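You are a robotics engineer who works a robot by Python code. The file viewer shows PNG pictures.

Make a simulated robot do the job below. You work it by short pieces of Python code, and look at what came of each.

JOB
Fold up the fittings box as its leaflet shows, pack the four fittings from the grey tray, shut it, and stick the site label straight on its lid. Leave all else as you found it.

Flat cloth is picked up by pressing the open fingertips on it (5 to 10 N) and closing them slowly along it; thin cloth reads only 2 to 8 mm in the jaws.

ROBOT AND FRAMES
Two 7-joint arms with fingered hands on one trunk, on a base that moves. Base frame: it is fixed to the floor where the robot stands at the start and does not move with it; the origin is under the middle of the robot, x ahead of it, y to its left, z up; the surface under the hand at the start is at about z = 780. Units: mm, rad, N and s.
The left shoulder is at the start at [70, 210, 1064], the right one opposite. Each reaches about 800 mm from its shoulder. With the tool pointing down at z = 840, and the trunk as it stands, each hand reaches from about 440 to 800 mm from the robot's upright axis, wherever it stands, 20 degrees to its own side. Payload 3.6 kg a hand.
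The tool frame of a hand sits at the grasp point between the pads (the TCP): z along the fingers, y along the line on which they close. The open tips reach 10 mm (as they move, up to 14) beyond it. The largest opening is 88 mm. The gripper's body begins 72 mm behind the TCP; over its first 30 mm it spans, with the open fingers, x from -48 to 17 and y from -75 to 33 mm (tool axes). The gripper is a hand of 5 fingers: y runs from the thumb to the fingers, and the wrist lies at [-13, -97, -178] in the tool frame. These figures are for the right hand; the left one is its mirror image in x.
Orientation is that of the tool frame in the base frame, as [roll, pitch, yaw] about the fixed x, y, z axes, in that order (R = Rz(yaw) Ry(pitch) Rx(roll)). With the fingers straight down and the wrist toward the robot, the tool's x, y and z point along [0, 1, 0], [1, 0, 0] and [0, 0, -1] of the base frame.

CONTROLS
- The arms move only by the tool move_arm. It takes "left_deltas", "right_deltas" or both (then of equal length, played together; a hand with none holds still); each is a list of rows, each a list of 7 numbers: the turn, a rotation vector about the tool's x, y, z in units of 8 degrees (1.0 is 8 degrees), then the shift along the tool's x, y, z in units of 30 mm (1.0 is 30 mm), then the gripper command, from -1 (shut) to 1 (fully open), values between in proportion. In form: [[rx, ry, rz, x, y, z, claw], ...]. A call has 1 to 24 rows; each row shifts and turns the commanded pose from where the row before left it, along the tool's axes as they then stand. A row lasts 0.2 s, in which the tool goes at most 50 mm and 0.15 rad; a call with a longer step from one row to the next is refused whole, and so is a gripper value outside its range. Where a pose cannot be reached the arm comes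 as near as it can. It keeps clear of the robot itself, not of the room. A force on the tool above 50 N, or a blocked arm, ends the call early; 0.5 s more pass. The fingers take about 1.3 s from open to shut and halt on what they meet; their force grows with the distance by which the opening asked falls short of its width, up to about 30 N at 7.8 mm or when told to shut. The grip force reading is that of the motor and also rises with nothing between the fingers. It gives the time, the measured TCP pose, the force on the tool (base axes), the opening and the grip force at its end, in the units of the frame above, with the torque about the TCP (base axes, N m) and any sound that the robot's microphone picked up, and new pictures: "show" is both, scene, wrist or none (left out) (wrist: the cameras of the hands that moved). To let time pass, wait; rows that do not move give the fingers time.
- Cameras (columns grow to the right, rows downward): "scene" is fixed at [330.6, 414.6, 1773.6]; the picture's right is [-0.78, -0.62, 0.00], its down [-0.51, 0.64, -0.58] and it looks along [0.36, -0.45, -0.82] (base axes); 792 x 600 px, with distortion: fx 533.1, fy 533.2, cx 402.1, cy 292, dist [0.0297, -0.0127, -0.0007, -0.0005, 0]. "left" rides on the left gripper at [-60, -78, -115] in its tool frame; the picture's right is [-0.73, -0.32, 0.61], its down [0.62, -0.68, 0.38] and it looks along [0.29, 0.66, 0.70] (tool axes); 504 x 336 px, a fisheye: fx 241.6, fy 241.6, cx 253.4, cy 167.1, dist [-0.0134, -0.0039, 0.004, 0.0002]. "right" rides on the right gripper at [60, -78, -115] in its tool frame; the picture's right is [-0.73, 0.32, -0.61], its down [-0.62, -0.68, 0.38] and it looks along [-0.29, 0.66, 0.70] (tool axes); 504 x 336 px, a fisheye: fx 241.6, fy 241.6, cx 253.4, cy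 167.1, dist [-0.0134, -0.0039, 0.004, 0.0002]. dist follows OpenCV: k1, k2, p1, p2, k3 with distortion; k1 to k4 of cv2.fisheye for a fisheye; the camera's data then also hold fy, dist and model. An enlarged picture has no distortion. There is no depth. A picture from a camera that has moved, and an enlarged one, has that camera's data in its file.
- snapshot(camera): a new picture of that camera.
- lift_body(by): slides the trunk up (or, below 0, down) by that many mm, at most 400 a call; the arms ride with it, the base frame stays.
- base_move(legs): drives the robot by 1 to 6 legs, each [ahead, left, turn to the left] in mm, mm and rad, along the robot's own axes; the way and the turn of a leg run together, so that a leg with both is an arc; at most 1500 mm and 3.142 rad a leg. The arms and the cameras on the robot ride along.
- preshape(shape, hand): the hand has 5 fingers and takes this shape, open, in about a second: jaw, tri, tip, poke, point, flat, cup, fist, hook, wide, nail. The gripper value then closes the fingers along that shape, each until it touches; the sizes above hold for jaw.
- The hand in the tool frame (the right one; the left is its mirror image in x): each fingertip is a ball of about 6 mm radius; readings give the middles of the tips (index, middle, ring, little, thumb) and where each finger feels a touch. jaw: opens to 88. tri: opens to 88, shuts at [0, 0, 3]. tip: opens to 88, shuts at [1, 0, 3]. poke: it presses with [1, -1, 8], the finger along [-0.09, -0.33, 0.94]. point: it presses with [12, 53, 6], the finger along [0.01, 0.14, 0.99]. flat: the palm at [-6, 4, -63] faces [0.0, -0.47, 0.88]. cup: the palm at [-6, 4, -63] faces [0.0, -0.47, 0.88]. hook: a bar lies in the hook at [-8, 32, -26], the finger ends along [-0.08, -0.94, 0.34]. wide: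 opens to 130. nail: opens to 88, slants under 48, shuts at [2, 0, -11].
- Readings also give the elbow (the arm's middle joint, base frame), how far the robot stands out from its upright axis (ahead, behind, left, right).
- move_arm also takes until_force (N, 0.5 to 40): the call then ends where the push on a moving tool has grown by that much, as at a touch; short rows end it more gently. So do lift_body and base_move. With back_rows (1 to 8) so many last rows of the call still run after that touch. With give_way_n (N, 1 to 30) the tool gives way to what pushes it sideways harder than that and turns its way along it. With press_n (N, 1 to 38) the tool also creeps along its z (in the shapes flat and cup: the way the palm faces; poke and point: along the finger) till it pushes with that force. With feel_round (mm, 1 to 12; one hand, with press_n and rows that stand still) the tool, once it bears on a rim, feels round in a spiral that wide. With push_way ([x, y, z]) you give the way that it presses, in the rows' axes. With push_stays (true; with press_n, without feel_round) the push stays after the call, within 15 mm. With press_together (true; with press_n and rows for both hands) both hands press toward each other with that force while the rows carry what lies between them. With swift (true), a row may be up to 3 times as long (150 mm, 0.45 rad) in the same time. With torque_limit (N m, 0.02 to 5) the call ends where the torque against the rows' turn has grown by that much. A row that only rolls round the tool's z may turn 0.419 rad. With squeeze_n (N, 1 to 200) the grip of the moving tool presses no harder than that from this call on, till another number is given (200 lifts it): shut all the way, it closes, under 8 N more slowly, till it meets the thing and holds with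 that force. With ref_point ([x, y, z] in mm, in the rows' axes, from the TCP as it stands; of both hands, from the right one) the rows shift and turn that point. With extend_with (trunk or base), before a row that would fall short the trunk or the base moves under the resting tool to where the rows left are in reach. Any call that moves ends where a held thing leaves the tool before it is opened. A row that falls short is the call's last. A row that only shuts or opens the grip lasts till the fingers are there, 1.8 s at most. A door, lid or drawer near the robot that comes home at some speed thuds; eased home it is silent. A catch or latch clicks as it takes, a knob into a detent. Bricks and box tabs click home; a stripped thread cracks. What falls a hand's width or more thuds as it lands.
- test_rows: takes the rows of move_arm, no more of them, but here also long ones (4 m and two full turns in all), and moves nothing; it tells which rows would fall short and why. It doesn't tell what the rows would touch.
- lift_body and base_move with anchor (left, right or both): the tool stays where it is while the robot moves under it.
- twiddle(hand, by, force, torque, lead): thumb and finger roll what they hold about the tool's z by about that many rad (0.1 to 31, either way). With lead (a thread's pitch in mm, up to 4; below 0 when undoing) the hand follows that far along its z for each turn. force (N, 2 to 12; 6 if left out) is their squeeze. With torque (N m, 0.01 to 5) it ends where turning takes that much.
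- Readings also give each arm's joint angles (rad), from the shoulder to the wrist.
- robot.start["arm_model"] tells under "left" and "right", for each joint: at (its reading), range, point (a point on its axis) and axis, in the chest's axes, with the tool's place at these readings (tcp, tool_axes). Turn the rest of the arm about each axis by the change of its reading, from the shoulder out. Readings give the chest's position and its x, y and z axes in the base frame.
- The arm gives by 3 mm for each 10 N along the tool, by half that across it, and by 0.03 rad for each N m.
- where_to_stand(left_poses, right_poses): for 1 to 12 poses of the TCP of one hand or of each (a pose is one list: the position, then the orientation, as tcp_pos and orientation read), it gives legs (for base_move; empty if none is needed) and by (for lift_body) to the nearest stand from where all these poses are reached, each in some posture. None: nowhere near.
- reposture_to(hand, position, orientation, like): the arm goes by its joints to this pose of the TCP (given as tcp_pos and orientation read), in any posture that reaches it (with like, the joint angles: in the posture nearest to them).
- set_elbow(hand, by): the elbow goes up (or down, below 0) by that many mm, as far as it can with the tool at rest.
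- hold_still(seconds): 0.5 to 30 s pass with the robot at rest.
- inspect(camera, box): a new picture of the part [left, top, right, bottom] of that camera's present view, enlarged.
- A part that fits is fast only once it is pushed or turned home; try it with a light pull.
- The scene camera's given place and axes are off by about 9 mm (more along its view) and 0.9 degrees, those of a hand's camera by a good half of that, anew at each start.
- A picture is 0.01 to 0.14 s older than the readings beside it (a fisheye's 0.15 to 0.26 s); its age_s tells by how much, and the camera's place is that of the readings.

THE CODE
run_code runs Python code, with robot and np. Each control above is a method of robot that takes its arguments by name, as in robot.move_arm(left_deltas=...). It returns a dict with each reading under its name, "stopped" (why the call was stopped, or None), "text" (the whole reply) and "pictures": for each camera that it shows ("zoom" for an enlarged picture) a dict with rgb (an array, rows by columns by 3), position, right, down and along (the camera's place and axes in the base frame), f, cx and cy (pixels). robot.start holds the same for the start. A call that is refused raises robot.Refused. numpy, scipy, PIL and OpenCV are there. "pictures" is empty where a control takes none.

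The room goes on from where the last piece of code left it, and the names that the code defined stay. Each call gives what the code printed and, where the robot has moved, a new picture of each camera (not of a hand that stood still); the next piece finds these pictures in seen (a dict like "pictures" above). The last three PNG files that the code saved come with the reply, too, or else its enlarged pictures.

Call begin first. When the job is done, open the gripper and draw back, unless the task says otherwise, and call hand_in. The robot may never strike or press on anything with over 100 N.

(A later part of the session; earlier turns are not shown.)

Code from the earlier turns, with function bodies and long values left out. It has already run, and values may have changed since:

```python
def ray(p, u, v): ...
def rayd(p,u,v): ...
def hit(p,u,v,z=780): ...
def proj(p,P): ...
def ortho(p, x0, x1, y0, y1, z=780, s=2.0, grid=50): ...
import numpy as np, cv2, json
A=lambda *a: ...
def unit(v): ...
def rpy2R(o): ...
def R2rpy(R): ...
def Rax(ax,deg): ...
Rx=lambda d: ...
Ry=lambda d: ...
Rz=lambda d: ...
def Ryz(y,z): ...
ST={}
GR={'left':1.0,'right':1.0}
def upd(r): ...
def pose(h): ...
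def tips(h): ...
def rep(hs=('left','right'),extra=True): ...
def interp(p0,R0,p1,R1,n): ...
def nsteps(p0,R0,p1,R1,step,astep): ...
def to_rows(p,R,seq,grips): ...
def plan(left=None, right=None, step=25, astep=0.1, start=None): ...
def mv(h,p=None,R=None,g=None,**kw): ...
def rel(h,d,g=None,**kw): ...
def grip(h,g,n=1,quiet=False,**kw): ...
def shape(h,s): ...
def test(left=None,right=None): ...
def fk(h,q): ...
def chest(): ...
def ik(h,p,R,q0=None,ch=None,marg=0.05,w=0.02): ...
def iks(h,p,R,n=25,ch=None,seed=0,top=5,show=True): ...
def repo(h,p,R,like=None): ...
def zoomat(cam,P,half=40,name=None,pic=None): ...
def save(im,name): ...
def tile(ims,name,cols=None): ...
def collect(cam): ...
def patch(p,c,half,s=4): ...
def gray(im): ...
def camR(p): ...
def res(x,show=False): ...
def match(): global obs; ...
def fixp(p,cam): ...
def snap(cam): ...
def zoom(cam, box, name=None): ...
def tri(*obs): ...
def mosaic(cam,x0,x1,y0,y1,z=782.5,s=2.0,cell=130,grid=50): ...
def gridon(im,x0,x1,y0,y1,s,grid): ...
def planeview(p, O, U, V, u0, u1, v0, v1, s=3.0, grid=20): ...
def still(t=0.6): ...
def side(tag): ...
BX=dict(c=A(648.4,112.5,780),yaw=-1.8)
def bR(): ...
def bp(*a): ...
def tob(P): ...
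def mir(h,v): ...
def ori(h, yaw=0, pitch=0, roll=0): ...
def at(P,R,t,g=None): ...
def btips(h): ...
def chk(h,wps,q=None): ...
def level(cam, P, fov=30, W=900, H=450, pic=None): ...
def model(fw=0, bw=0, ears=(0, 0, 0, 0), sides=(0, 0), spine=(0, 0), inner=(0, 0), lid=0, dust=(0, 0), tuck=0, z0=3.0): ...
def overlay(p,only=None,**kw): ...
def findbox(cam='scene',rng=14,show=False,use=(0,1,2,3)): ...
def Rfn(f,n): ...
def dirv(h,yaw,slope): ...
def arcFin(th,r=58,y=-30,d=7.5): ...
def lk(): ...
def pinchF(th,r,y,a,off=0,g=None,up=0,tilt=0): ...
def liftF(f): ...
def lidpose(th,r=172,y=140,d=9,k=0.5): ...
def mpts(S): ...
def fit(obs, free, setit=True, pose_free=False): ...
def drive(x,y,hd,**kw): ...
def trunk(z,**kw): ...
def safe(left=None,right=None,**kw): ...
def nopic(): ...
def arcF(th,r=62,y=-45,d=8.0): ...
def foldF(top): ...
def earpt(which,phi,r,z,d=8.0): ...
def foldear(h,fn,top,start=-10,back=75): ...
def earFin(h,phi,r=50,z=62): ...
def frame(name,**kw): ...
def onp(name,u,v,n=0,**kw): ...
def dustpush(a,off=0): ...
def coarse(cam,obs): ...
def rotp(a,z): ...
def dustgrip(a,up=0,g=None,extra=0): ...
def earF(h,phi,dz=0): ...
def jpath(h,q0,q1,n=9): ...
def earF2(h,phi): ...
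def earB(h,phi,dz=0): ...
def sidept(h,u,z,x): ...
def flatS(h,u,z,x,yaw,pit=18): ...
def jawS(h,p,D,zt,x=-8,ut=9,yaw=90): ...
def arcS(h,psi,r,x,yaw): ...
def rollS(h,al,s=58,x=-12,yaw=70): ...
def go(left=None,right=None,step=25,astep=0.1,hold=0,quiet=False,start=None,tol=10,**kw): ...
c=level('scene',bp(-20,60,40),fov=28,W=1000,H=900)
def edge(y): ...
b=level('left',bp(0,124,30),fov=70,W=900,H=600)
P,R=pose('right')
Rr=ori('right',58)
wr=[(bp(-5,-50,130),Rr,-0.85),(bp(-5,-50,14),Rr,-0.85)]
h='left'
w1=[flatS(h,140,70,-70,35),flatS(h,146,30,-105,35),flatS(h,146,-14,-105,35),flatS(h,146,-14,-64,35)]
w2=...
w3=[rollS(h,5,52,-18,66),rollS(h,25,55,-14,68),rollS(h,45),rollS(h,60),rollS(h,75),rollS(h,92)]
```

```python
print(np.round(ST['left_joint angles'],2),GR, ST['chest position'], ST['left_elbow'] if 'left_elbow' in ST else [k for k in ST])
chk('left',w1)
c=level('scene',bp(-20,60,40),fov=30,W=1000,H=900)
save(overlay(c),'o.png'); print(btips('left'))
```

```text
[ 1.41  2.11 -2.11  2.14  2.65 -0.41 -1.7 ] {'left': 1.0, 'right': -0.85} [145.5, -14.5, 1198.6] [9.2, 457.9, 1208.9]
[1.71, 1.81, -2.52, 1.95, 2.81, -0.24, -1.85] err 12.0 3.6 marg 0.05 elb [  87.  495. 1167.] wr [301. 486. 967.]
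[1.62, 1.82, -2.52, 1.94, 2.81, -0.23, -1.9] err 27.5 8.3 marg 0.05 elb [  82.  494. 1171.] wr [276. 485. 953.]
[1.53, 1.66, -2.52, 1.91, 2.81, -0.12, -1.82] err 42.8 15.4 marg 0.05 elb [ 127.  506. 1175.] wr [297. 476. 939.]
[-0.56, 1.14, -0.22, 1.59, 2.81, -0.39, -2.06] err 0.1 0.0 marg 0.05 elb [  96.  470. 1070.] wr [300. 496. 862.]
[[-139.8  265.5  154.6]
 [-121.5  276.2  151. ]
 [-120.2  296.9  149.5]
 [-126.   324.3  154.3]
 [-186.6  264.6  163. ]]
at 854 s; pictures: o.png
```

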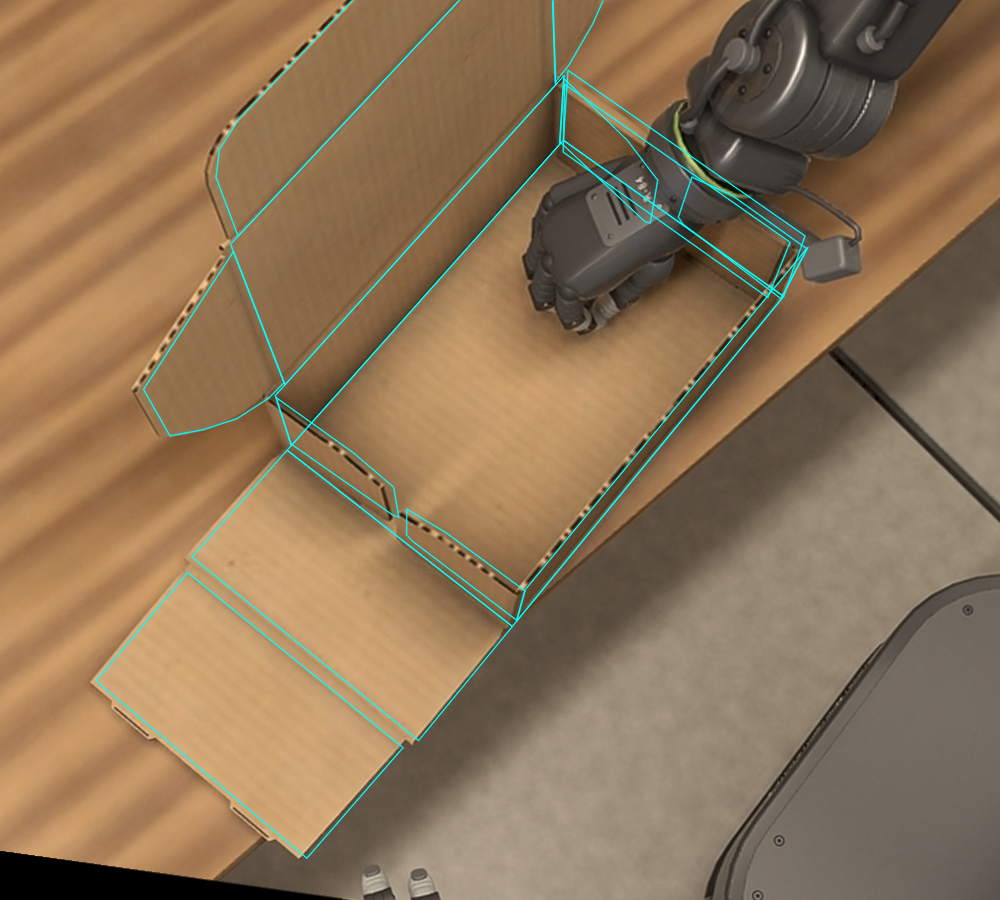

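```python
fit([(c,91,683,'iL',1),(c,303,858,'iL',2),(c,414,742,'sL',2),(c,186,558,'sL',1),(c,521,592,'front',1),(c,806,250,'front',2),(c,224,247,'lid',2),(c,135,390,'dL',5),(c,267,398,'back',2)],['fw','lid'],pose_free=True)
print(BX)
h='left'
def mkw():
    global w1,w2,w3
    w1=[flatS(h,140,70,-70,35),flatS(h,146,30,-105,35),flatS(h,146,-14,-105,35),flatS(h,146,-14,-64,35)]
    w2=[flatS(h,144,10,-63,35),flatS(h,136,22,-55,38),arcS(h,22,130,-48,42),arcS(h,36,130,-40,48),arcS(h,50,130,-33,54),arcS(h,65,130,-27,60),arcS(h,78,130,-22,64)]
    w3=[rollS(h,5,52,-18,66),rollS(h,25,55,-14,68),rollS(h,45),rollS(h,60),rollS(h,75),rollS(h,92)]
mkw()
W=flatS(h,140,130,-85,35)
q0=A(ST['left_joint angles']); q1,e,ea,_=ik('left',W[0],W[1],A(-0.13,1.61,-0.96,1.85,0.93,0.44,0.14)); print(np.round(q1,2),e,ea)
print(np.round(jpath('left',q0,q1)))
for t in np.linspace(0,1,6):
    print(np.round(fk('left',q0+(q1-q0)*t)[2][[3,5]]).tolist() if len(fk('left',q0))>2 else fk('left',q0+(q1-q0)*t))
```

```text
{'fw': 85.0, 'lid': -3.4, 'dx': 1.7, 'dy': 2.6, 'dyaw': 0.2} res [0.3 1.  0.5 0.3 0.9 0.9 0.7 0.8 1.3]
{'c': array([603.44, 134.24, 780.  ]), 'yaw': np.float64(8.216339731215859)}
[-0.05  1.89 -1.06  2.06  1.07  0.51  0.12] 0.010311750667262125 0.0040054699814742675
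[[-195.  311.  113.]
 [-204.  348.  100.]
 [-204.  379.   95.]
 [-196.  399.   95.]
 [-182.  406.   97.]
 [-166.  398.   97.]
 [-153.  376.   95.]
 [-148.  343.   91.]
 [-155.  302.   87.]]
[[-70.0, 487.0, 6.0], [166.0, 488.0, -166.0]]
[[-47.0, 494.0, 44.0], [169.0, 499.0, -153.0]]
[[-15.0, 499.0, 70.0], [179.0, 503.0, -149.0]]
[[20.0, 504.0, 83.0], [191.0, 499.0, -154.0]]
[[55.0, 507.0, 83.0], [202.0, 491.0, -169.0]]
[[85.0, 510.0, 72.0], [206.0, 479.0, -192.0]]
at 854 s; pictures: none, as the robot has not moved
```

```python
repo('left',W[0],W[1],like=[float(v) for v in q1])
print(np.round(ST['left_joint angles'],2), ST['chest position'])
print(test(left=w1+w2+w3))
print(btips('right'))
```

```text
ik [-0.05, 1.89, -1.06, 2.06, 1.07, 0.51, 0.12] 0.0 0.0
L p[406.5, 411.2, 866.4] o[2.828, 0.001, 1.101] F[0.4, -0.9, 0.3] w0.0 gf0.0
  > right_still pressing with: 18
  > right_touch: [[7.2, 3.0, 6.2], [-8.3, 3.2, 8.2], -, -, [1.9, -3.2, 6.1]]
[-0.035, 1.902, -1.075, 2.068, 1.061, 0.515, 0.124]
[-0.04  1.9  -1.08  2.07  1.06  0.52  0.12] [147.6, -13.8, 1197.5]
every row is in reach
left fingertips at the last pose, as now bent (base frame): [[563.0, 192.0, 876.0], [583.0, 194.0, 870.0], [596.0, 209.0, 875.0], [605.0, 232.0, 888.0], [526.0, 207.0, 898.0]]
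[[ -9.2 -43.7   9.4]
 [  4.2 -49.4   8.7]
 [ 18.7 -54.3  10.3]
 [ 29.1 -59.3  21.2]
 [ -8.2 -52.9  10.6]]
at 857 s; pictures: scene, left
```

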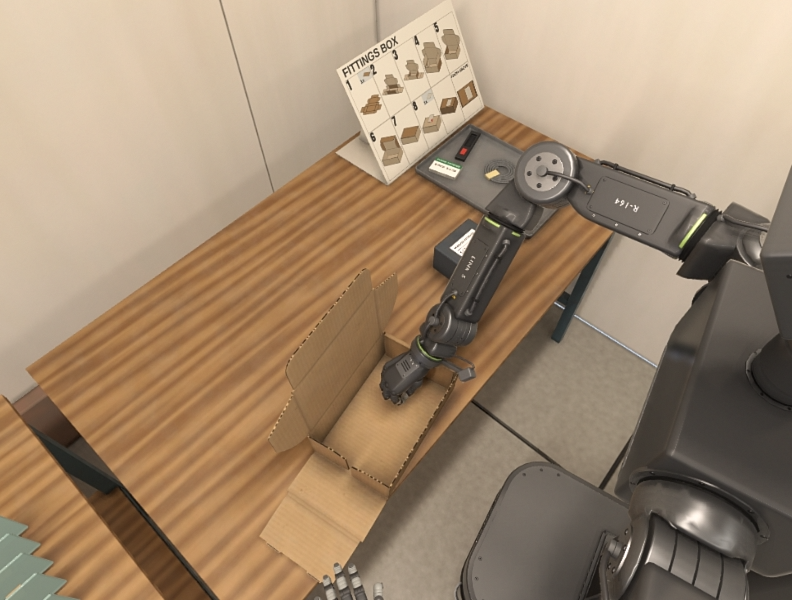

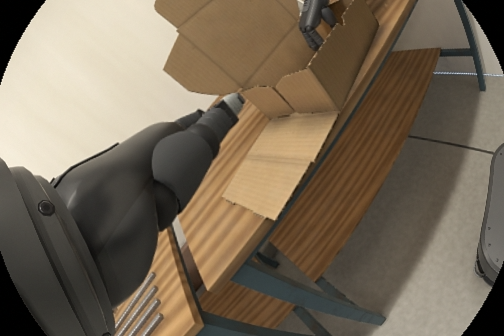

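```python
go(left=w1[:3],step=15)
go(left=w1[3:],step=6,until_force=4)
still(0.5); print(btips('left'))
print([ (np.round(t),round(edge(t[1])-t[0],1)) for t in tips('left')])
c=level('scene',bp(-60,220,10),fov=16,W=900,H=700)
b=level('left',bp(-60,260,0),fov=60,W=900,H=700)
tile([overlay(c),overlay(b)],'o.png')
```

```text
L p[386.2, 417.0, 722.7] o[2.823, -0.004, 1.107] F[-0.1, 0.2, -0.5] w0.0 gf0.0
  > right_still pressing with: 18
  > right_touch: [[7.0, 3.2, 7.3], [-7.2, 3.9, 8.5], -, -, [1.3, -3.5, 5.7]]
  > left joints allow a turn about the tool's z of: [4.014, -1.571]
L p[426.6, 416.4, 724.5] o[2.827, 0.006, 1.107] F[-0.1, -0.2, -0.3] w0.0 gf0.2
  > right_still pressing with: 18
  > right_touch: [[5.9, 3.6, 5.3], [-6.8, 4.2, 8.1], -, -, [2.5, -4.2, 6.4]]
  > left joints allow a turn about the tool's z of: [4.189, -1.396]
[[ -83.2  256.5  -10.4]
 [ -63.8  266.7  -12.5]
 [ -60.1  286.5  -11.4]
 [ -65.7  312.4   -6.2]
 [-127.2  256.8   -2.5]]
[(array([484., 376., 770.]), np.float64(29.6)), (array([502., 389., 767.]), np.float64(12.2)), (array([503., 409., 769.]), np.float64(12.0)), (array([494., 434., 774.]), np.float64(22.0)), (array([441., 370., 778.]), np.float64(73.0))]
at 863 s; pictures: scene, left, o.png
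```

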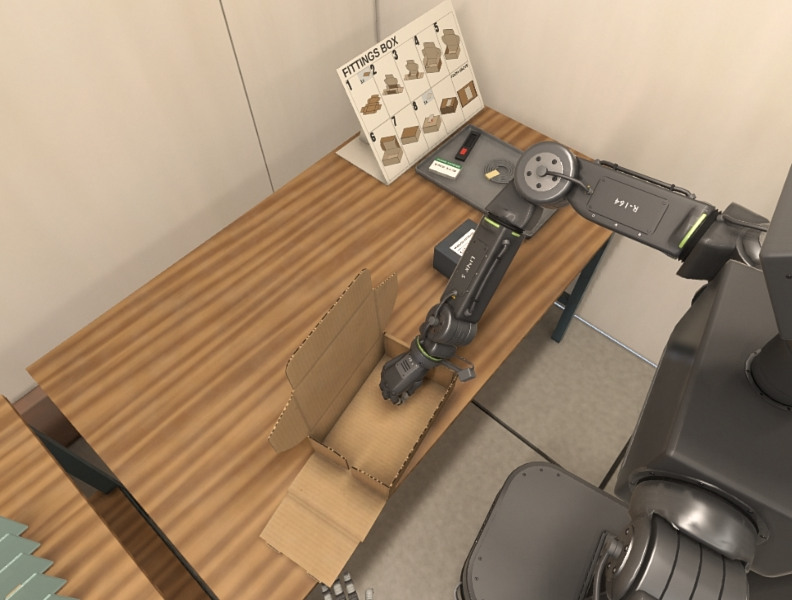

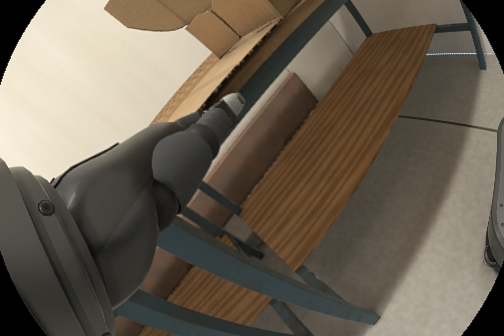

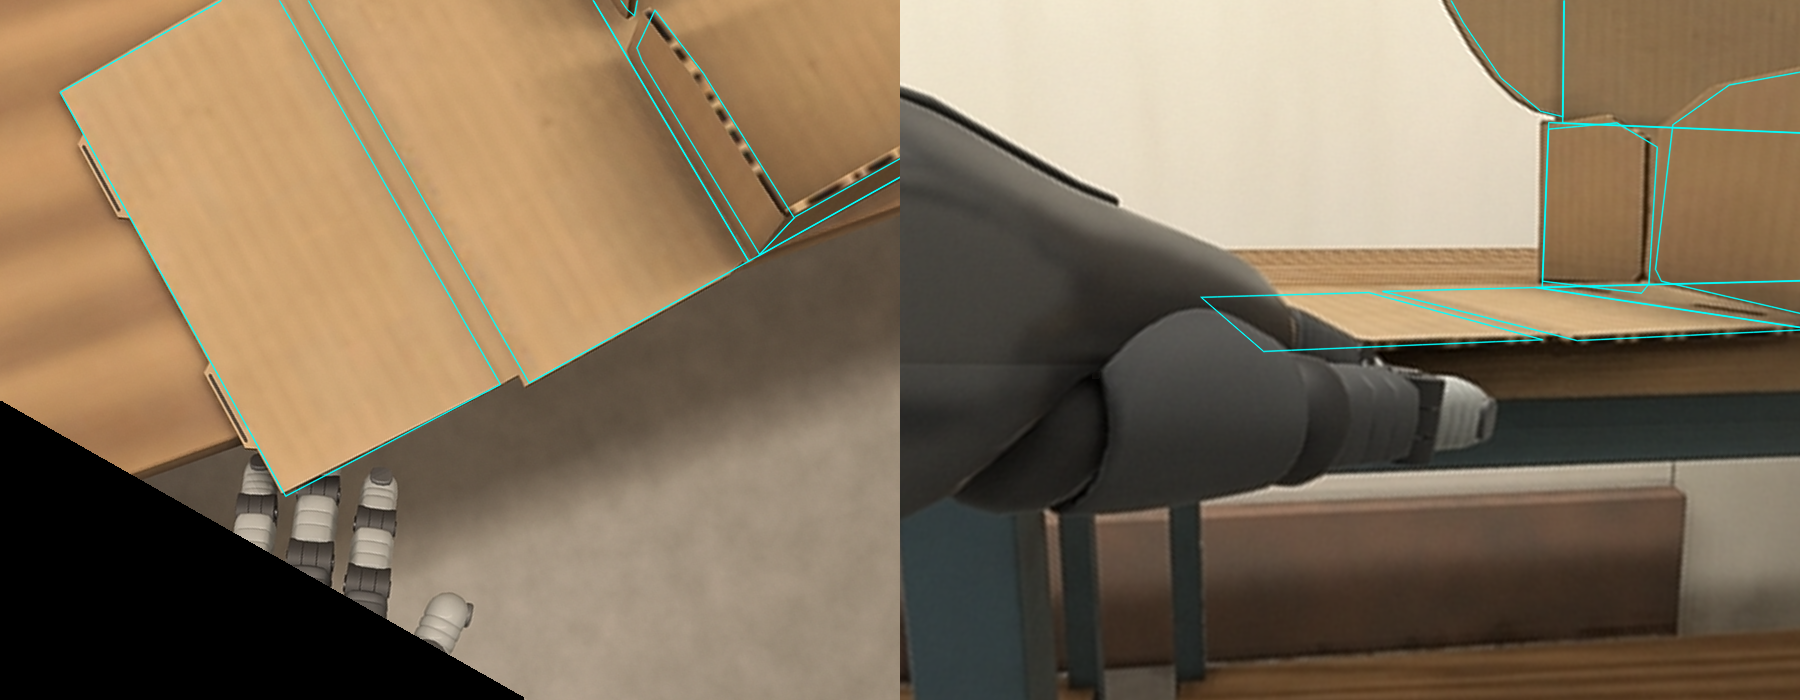

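```python
go(left=w2[:4],step=6,until_force=8)
still(0.5); print(btips('left'))
c=level('scene',bp(-20,170,40),fov=24,W=900,H=700)
b=level('left',bp(0,160,50),fov=80,W=900,H=700)
tile([c['rgb'],b['rgb']],'o.png')
```

```text
L p[464.5, 400.2, 815.9] o[2.832, -0.003, 0.876] F[-0.5, 0.6, -0.9] w80.6 gf0.1
  > left_touch: [[-13.3, 83.4, -25.3], -, -, -, -]
  > right_still pressing with: 18
  > right_touch: [[6.7, 4.0, 6.3], [-7.0, 4.0, 8.4], -, -, [1.7, -3.9, 6.6]]
  > left joints allow a turn about the tool's z of: [4.363, -0.175]
[[ -58.5  224.5   81.1]
 [ -39.5  229.6   78.5]
 [ -31.4  248.1   79.9]
 [ -30.9  274.5   85.3]
 [-102.6  235.5   88.7]]
at 868 s; pictures: scene, right, left, o.png
```

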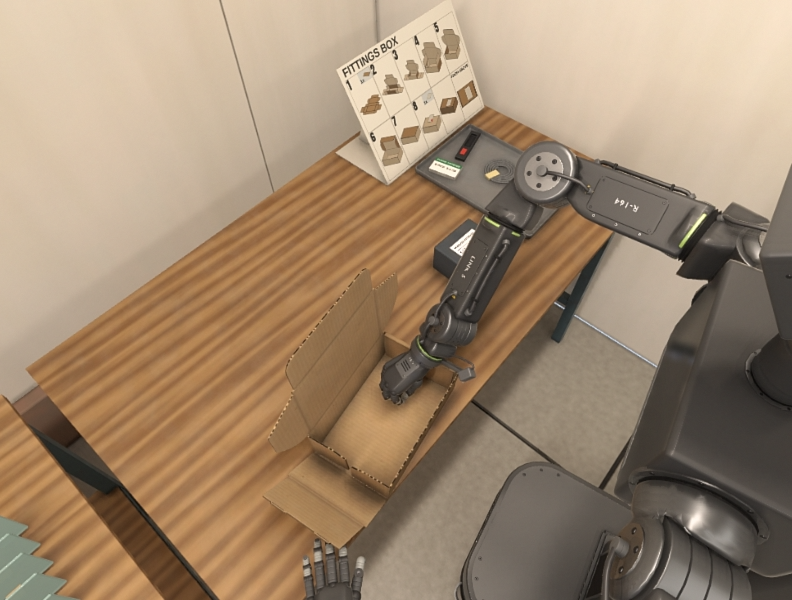

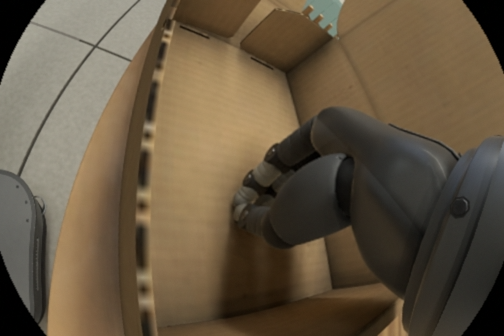

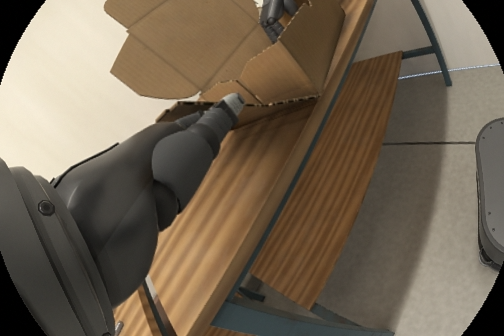

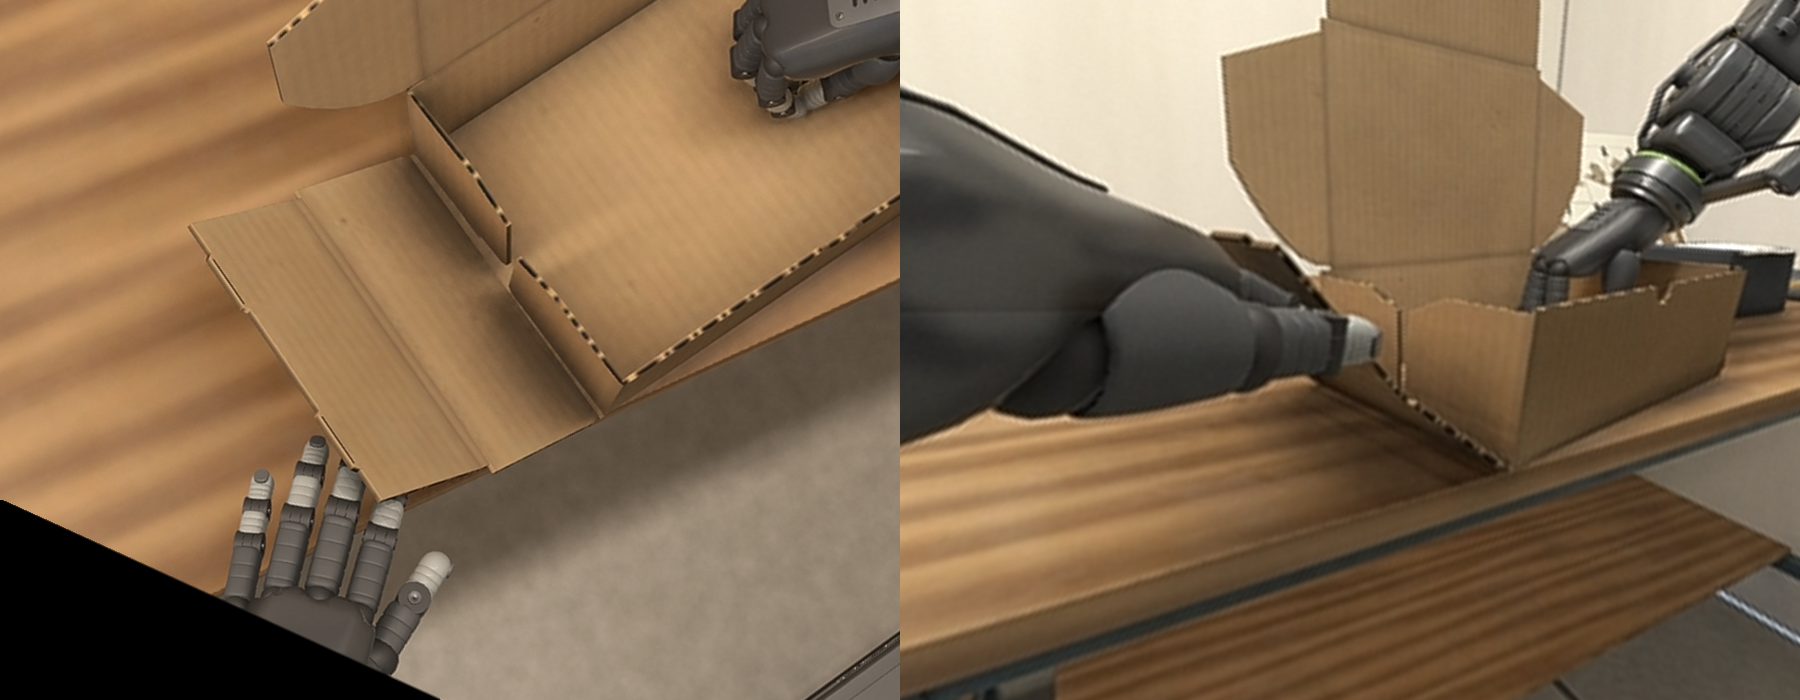

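```python
go(left=w2[4:]+w3[:1],step=6,until_force=8)
still(0.5); print(btips('left'))
c=level('scene',bp(-20,110,60),fov=26,W=900,H=700)
b=level('right',bp(0,120,60),fov=70,W=900,H=700)
tile([c['rgb'],b['rgb']],'o.png')
```

```text
L p[517.9, 315.7, 872.3] o[2.823, -0.001, 0.558] F[0.2, 0.1, -0.2] w80.5 gf0.1
  > left_touch: [-, [5.4, 94.9, -15.7], -, -, -]
  > right_still pressing with: 18
  > right_touch: [[6.9, 4.3, 7.7], [-6.3, 3.9, 7.5], -, -, [2.1, -3.6, 6.0]]
  > left joints allow a turn about the tool's z of: [4.712, -0.349]
[[-38.9 124.6 137.3]
 [-17.7 122.4 136.7]
 [ -4.8 137.8 136.8]
 [  3.8 162.8 142. ]
 [-76.5 148.  145.4]]
at 874 s; pictures: scene, left, o.png
```

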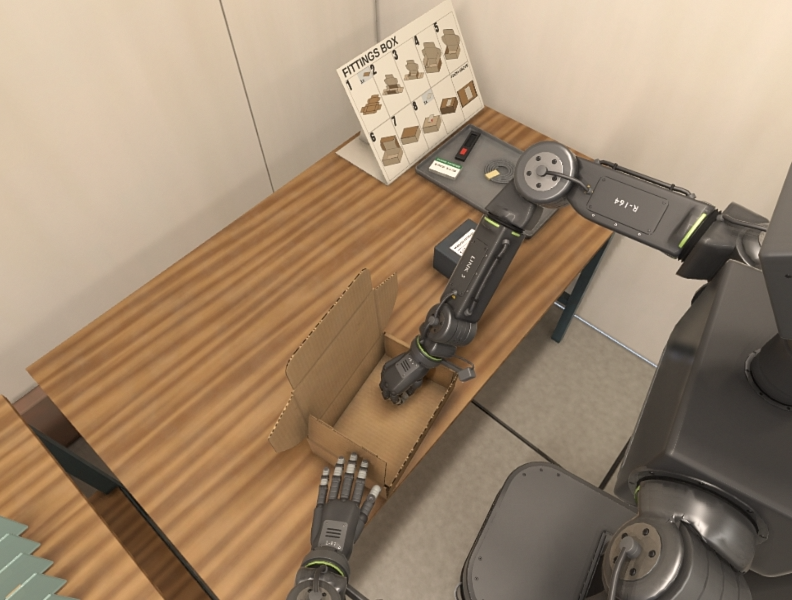

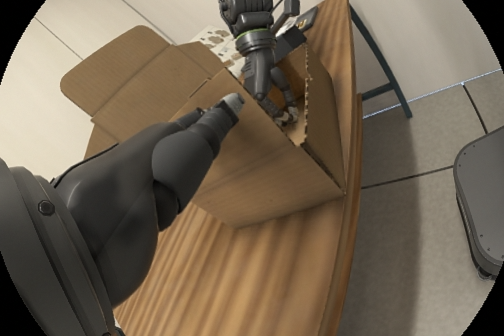

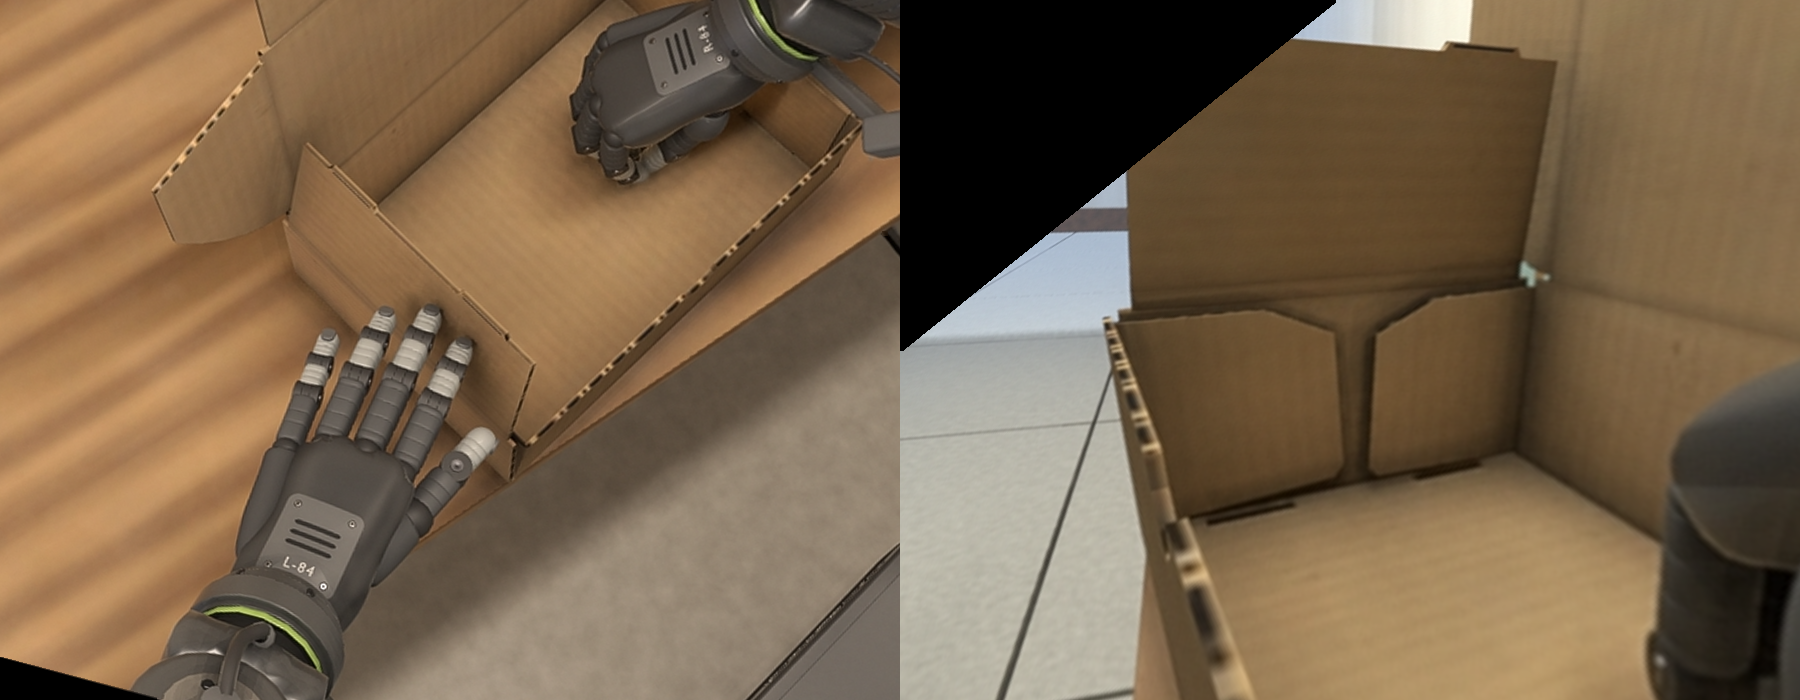

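```python
go(left=w3[1:],step=6,until_force=10)
still(0.5); print(btips('left'))
c=level('scene',bp(-20,90,60),fov=26,W=900,H=700)
b=level('right',bp(0,120,60),fov=70,W=900,H=700)
tile([c['rgb'],b['rgb']],'o.png')
```

```text
L p[534.3, 268.5, 862.8] o[-3.052, 0.001, 0.492] F[0.3, -0.3, 1.3] w0.0 gf0.0
  > left_touch: [-, [8.6, 91.8, -14.4], -, -, -]
  > right_still pressing with: 18
  > right_touch: [[6.9, 4.5, 7.3], [-7.8, 4.0, 8.4], -, -, [3.4, -4.3, 6.4]]
  > left joints allow a turn about the tool's z of: [5.76, -0.175]
[[-30.1  62.8  96.4]
 [ -8.9  62.   90.5]
 [  4.7  73.9  95.2]
 [ 16.3  94.9 107.6]
 [-63.8  82.9 118.5]]
at 878 s; pictures: scene, left, o.png
```

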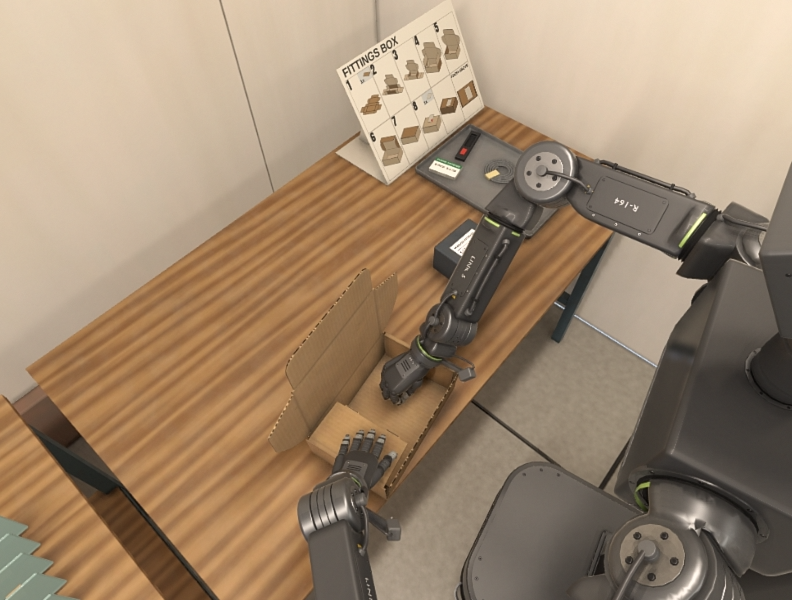

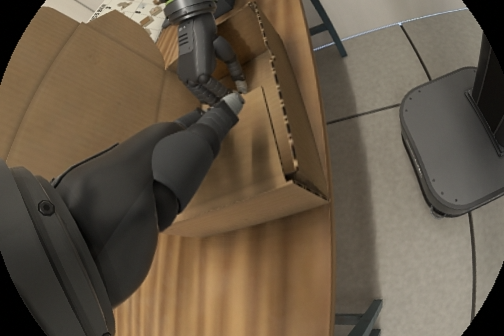

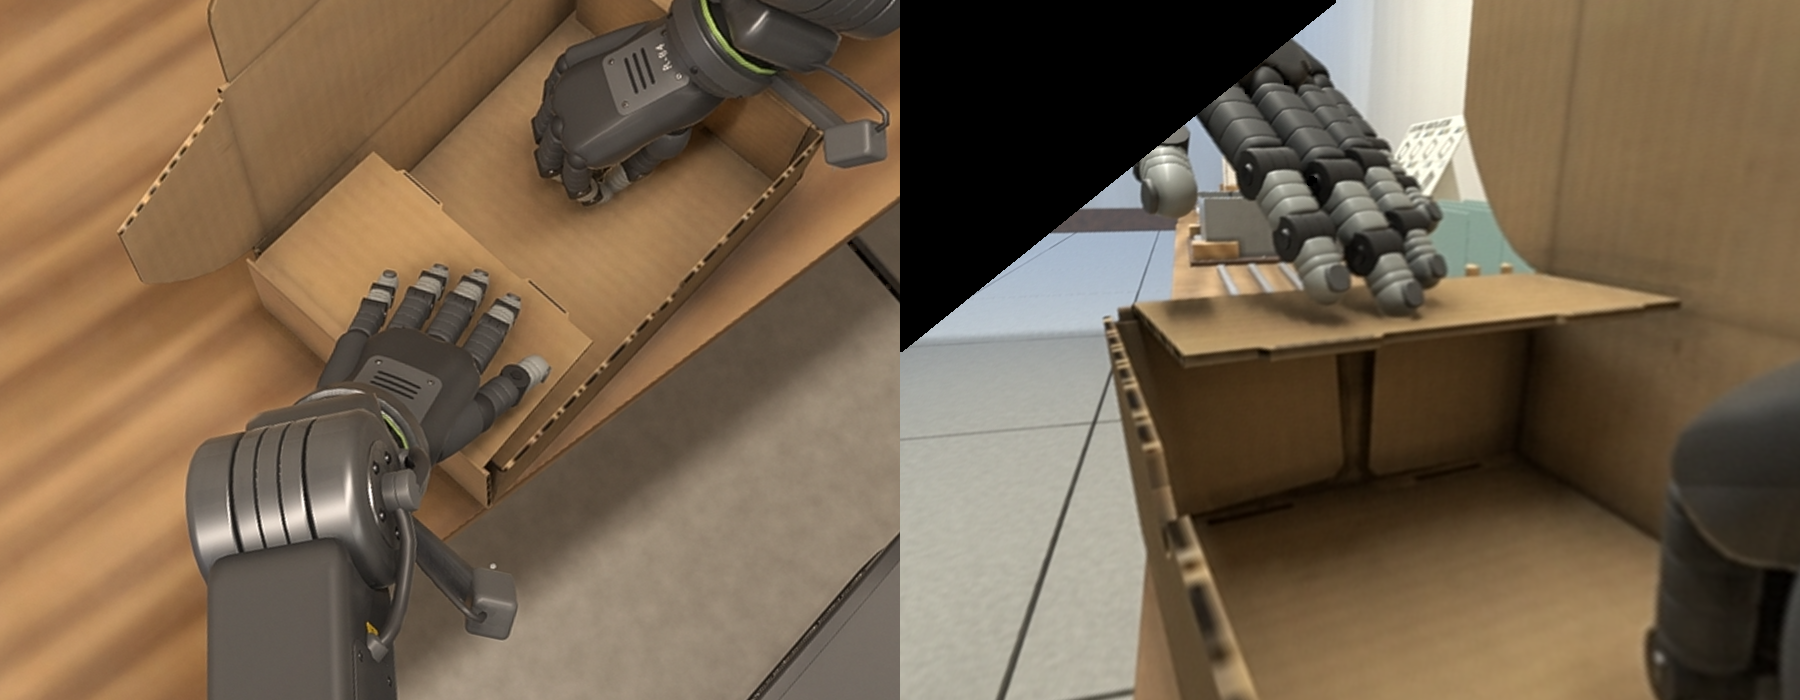

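```python
w4=[rollS(h,70),rollS(h,45),rollS(h,20),arcS(h,78,132,-15,66),arcS(h,55,135,-15,64),flatS(h,130,125,-15,64)]
go(left=w4,step=8)
shape('left','jaw')
still(0.5); print(btips('left'), np.round(ST['left_joint angles'],2))
w5=[jawS(h,35,80,85,ut=150,yaw=80),jawS(h,35,80,63,ut=105,yaw=86),jawS(h,35,80,62,ut=50,yaw=88),jawS(h,35,80,62,ut=10),jawS(h,20,78,62,ut=10),jawS(h,0,70,62,ut=10),jawS(h,0,58,50,ut=10),jawS(h,0,46,40,ut=10),jawS(h,0,34,36,ut=10)]
chk('left',w5)
print(test(left=w5))
c=level('scene',bp(-20,130,60),fov=26,W=900,H=700)
b=level('left',bp(0,150,60),fov=80,W=900,H=700)
tile([c['rgb'],b['rgb']],'o.png')
```

```text
L p[499.5, 446.3, 862.7] o[2.834, 0.003, 0.592] F[-0.4, -0.1, -0.2] w0.0 gf0.2
  > right_still pressing with: 18
  > right_touch: [[7.2, 4.3, 6.9], [-8.1, 3.8, 7.4], -, -, [1.7, -4.8, 6.3]]
  > left joints allow a turn about the tool's z of: [0.698, -2.443]
[[-42.1 278.4  95.8]
 [-28.3 282.9  95.1]
 [-16.3 289.8  97.6]
 [ -8.8 303.3 112.2]
 [-79.3 367.   66.4]] [ 0.42  1.45 -0.94  1.48 -0.49  0.93  1.34]
[0.66, 1.1, -0.94, 1.17, -0.52, 1.32, 1.3] err 0.0 0.0 marg 0.09 elb [ 256.  481. 1081.] wr [521. 550. 980.]
[0.68, 1.01, -0.98, 1.18, -0.59, 1.32, 1.29] err 0.0 0.0 marg 0.09 elb [ 274.  467. 1064.] wr [543. 509. 958.]
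[0.68, 0.97, -1.0, 1.31, -0.63, 1.2, 1.35] err 0.0 0.0 marg 0.21 elb [ 282.  461. 1057.] wr [556. 455. 957.]
[0.7, 0.92, -1.03, 1.37, -0.67, 1.14, 1.4] err 0.0 0.0 marg 0.27 elb [ 292.  452. 1050.] wr [567. 416. 957.]
[0.82, 0.95, -1.15, 1.51, -0.94, 1.02, 1.65] err 0.0 0.0 marg 0.4 elb [ 301.  459. 1069.] wr [572. 382. 991.]
[0.97, 0.92, -1.29, 1.64, -1.37, 1.02, 2.05] err 0.0 0.0 marg 0.4 elb [ 324.  455. 1086.] wr [ 580.  329. 1022.]
[0.95, 0.92, -1.29, 1.61, -1.36, 1.01, 2.01] err 0.0 0.0 marg 0.41 elb [ 322.  454. 1082.] wr [ 579.  335. 1010.]
[0.93, 0.92, -1.29, 1.58, -1.35, 1.0, 1.98] err 0.0 0.0 marg 0.42 elb [ 320.  454. 1079.] wr [ 578.  341. 1000.]
[0.92, 0.92, -1.29, 1.57, -1.34, 1.0, 1.95] err 0.0 0.0 marg 0.41 elb [ 318.  455. 1078.] wr [577. 347. 996.]
every row is in reach
left fingertips at the last pose, as now bent (base frame): [[581.0, 199.0, 815.0], [595.0, 199.0, 814.0], [609.0, 201.0, 817.0], [621.0, 206.0, 833.0], [571.0, 298.0, 816.0]]
at 887 s; pictures: scene, left, o.png
```

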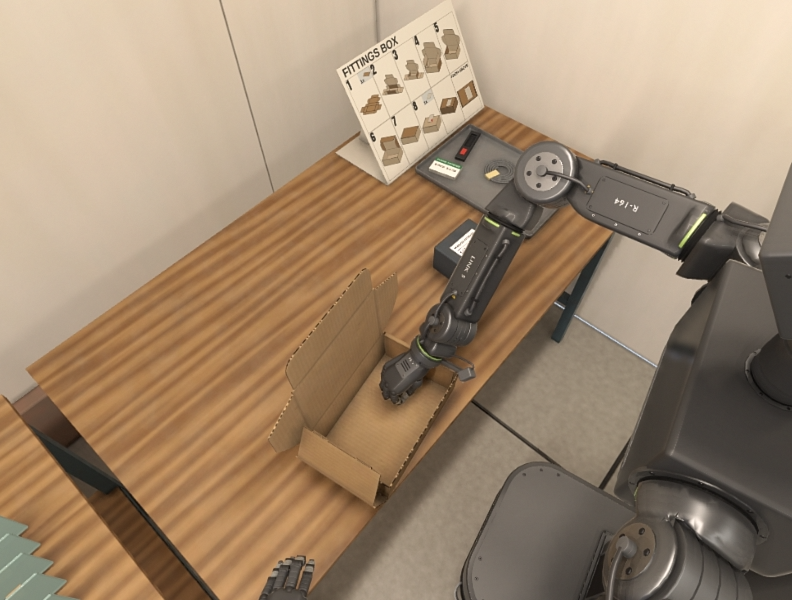

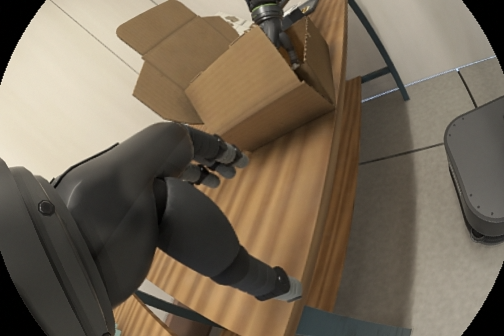

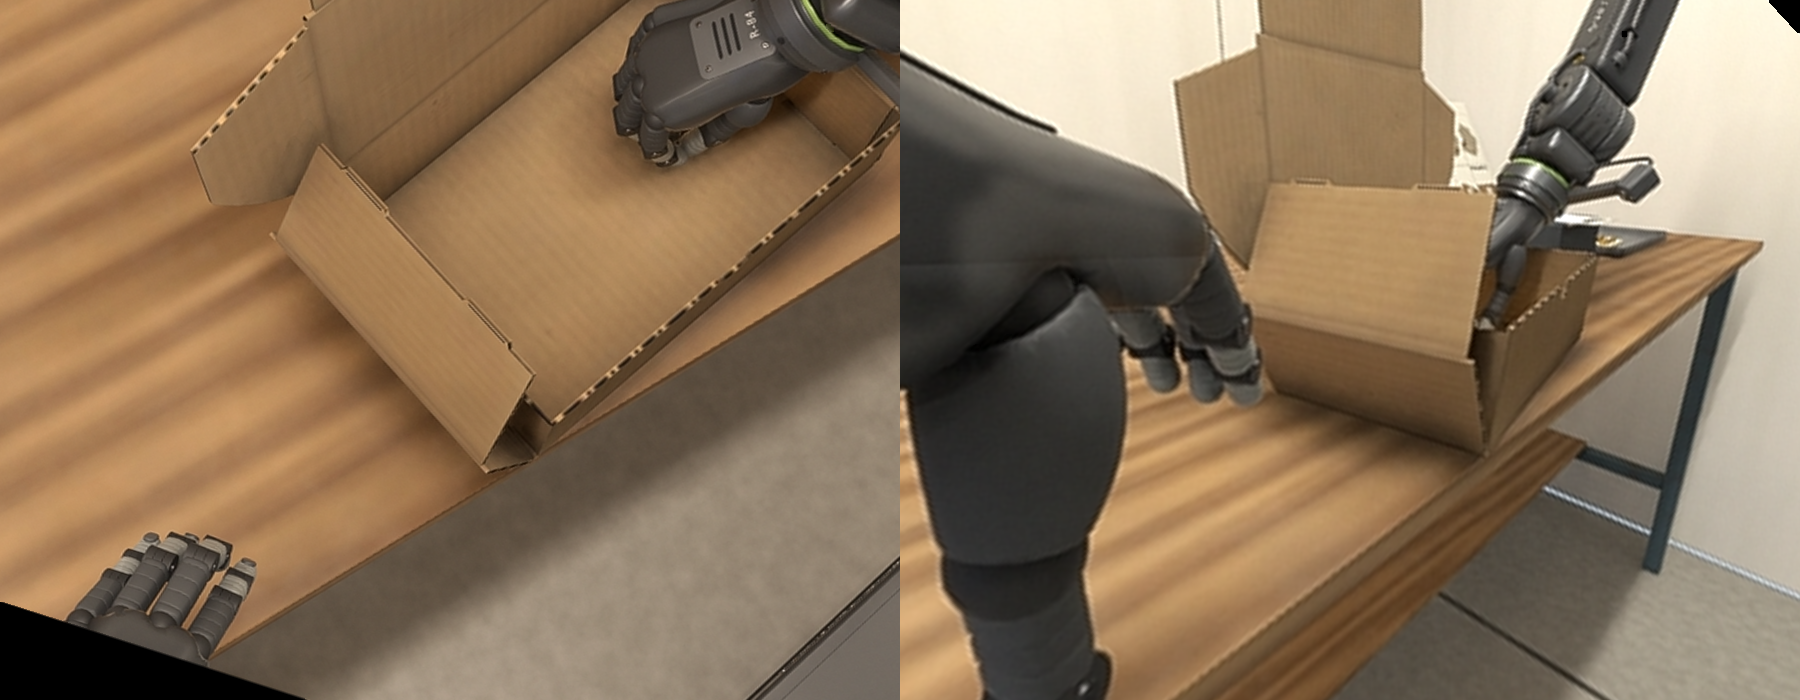

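```python
go(left=w5[:2],step=12)
go(left=w5[2:4],step=6,until_force=10)
still(0.5); print(btips('left'))
c=level('scene',bp(-20,110,60),fov=26,W=900,H=700)
b=level('right',bp(0,120,60),fov=70,W=900,H=700)
tile([c['rgb'],b['rgb']],'o.png')
```

```text
L p[568.8, 327.2, 865.9] o[2.529, -0.005, 0.216] F[0.1, -0.5, 0.9] w68.8 gf0.0
  > right_still pressing with: 18
  > right_touch: [[7.3, 3.4, 7.2], [-6.0, 3.8, 8.3], -, -, [1.7, -4.6, 7.0]]
  > left joints allow a turn about the tool's z of: [0.175, -1.222]
L p[579.7, 235.1, 869.0] o[2.534, 0.003, 0.149] F[0.5, 0.3, 0.9] w69.2 gf0.1
  > left_touch: [-, [9.0, 42.5, 11.4], -, -, -]
  > right_still pressing with: 18
  > right_touch: [[7.0, 4.1, 7.0], [-7.1, 3.8, 7.2], -, -, [3.9, -3.1, 6.7]]
  > left joints allow a turn about the tool's z of: [0.524, -1.047]
[[-13.2  68.1 108.9]
 [  0.6  68.  108.9]
 [ 14.5  71.1 110.9]
 [ 26.6  76.4 121.9]
 [ -9.9 134.1  63.2]]
at 895 s; pictures: scene, left, o.png
```

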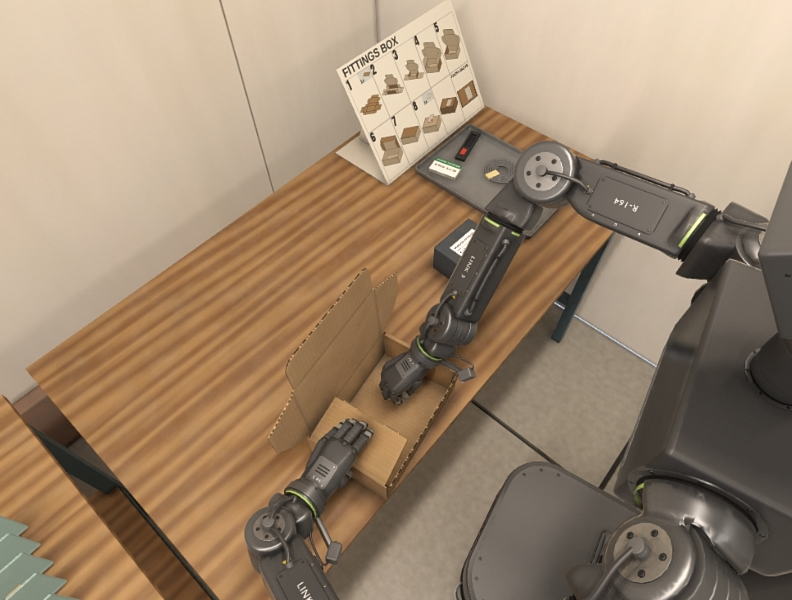

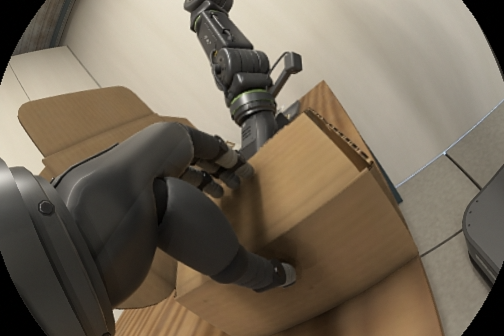

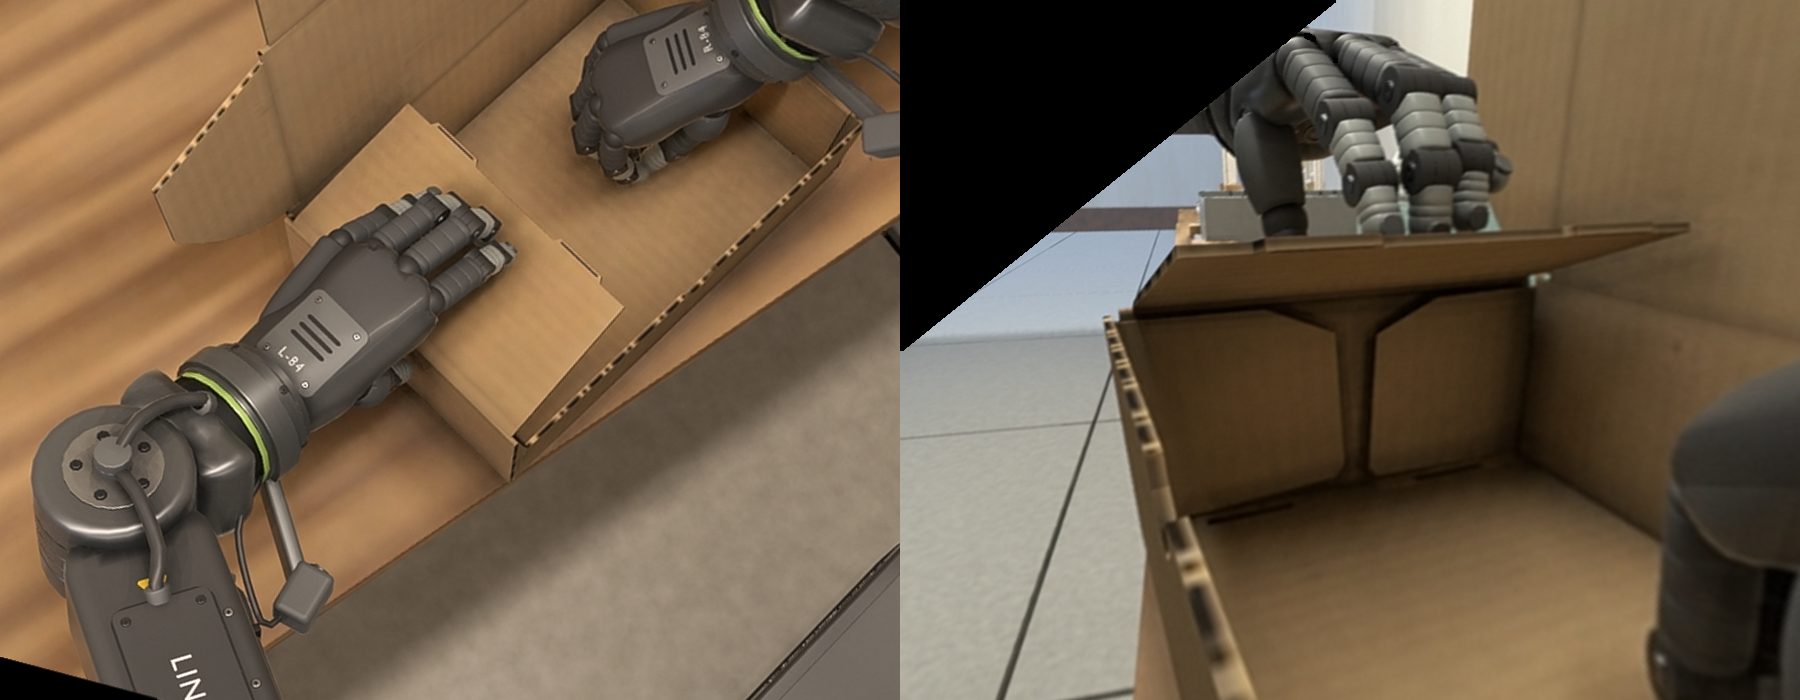

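```python
go(left=w5[4:7],step=5,astep=0.05,until_force=12)
still(0.5); print(btips('left'))
go(left=w5[7:],step=4,astep=0.05,until_force=12)
still(0.5); print(btips('left'))
c=level('scene',bp(-20,110,60),fov=26,W=900,H=700)
b=level('right',bp(0,120,40),fov=60,W=900,H=700)
tile([c['rgb'],b['rgb']],'o.png')
```

```text
L p[581.2, 239.0, 839.2] o[-3.14, -0.004, 0.145] F[-1.3, 5.8, 2.3] w34.1 gf10.5
  stopped: stopped in row 16 (left hand): the force on the tool changed by as much as was asked; the commanded pose now lies on the row's line, as far along as the tool got
  > left_touch: [[-4.5, 18.1, 6.0], -, -, -, [0.6, -19.8, 2.1]]
  > right_still pressing with: 18
  > right_touch: [[6.6, 3.8, 6.7], [-7.7, 4.0, 8.5], -, -, [2.1, -4.6, 7.5]]
  > left joints allow a turn about the tool's z of: [5.411, -0.524]
  > stopped in row 16 (left hand): the force on the tool changed by as much as was asked; the commanded pose now lies on the row's line, as far along as the tool got
[[-11.   81.5  56.9]
 [  3.3  79.1  55.9]
 [ 18.1  84.   60.3]
 [ 30.3  81.5  69.8]
 [ -6.2 130.5  57.7]]
L p[580.8, 248.4, 818.9] o[3.137, -0.006, 0.148] F[0.7, 0.6, 5.4] w26.1 gf13.5
  > left_touch: [[-5.2, 15.1, 4.0], [8.2, 14.6, 4.2], -, -, [-1.0, -9.8, 2.3]]
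  > right_still pressing with: 18
  > right_touch: [[6.6, 4.3, 7.3], [-6.4, 5.2, 8.0], -, -, [2.8, -4.5, 7.0]]
  > left joints allow a turn about the tool's z of: [5.411, -0.698]
[[-11.9  99.   36.3]
 [  3.7  98.   36.1]
 [ 17.7  98.3  39.7]
 [ 29.9 100.2  49.3]
 [ -5.8 130.1  36.7]]
at 902 s; pictures: scene, left, o.png
```

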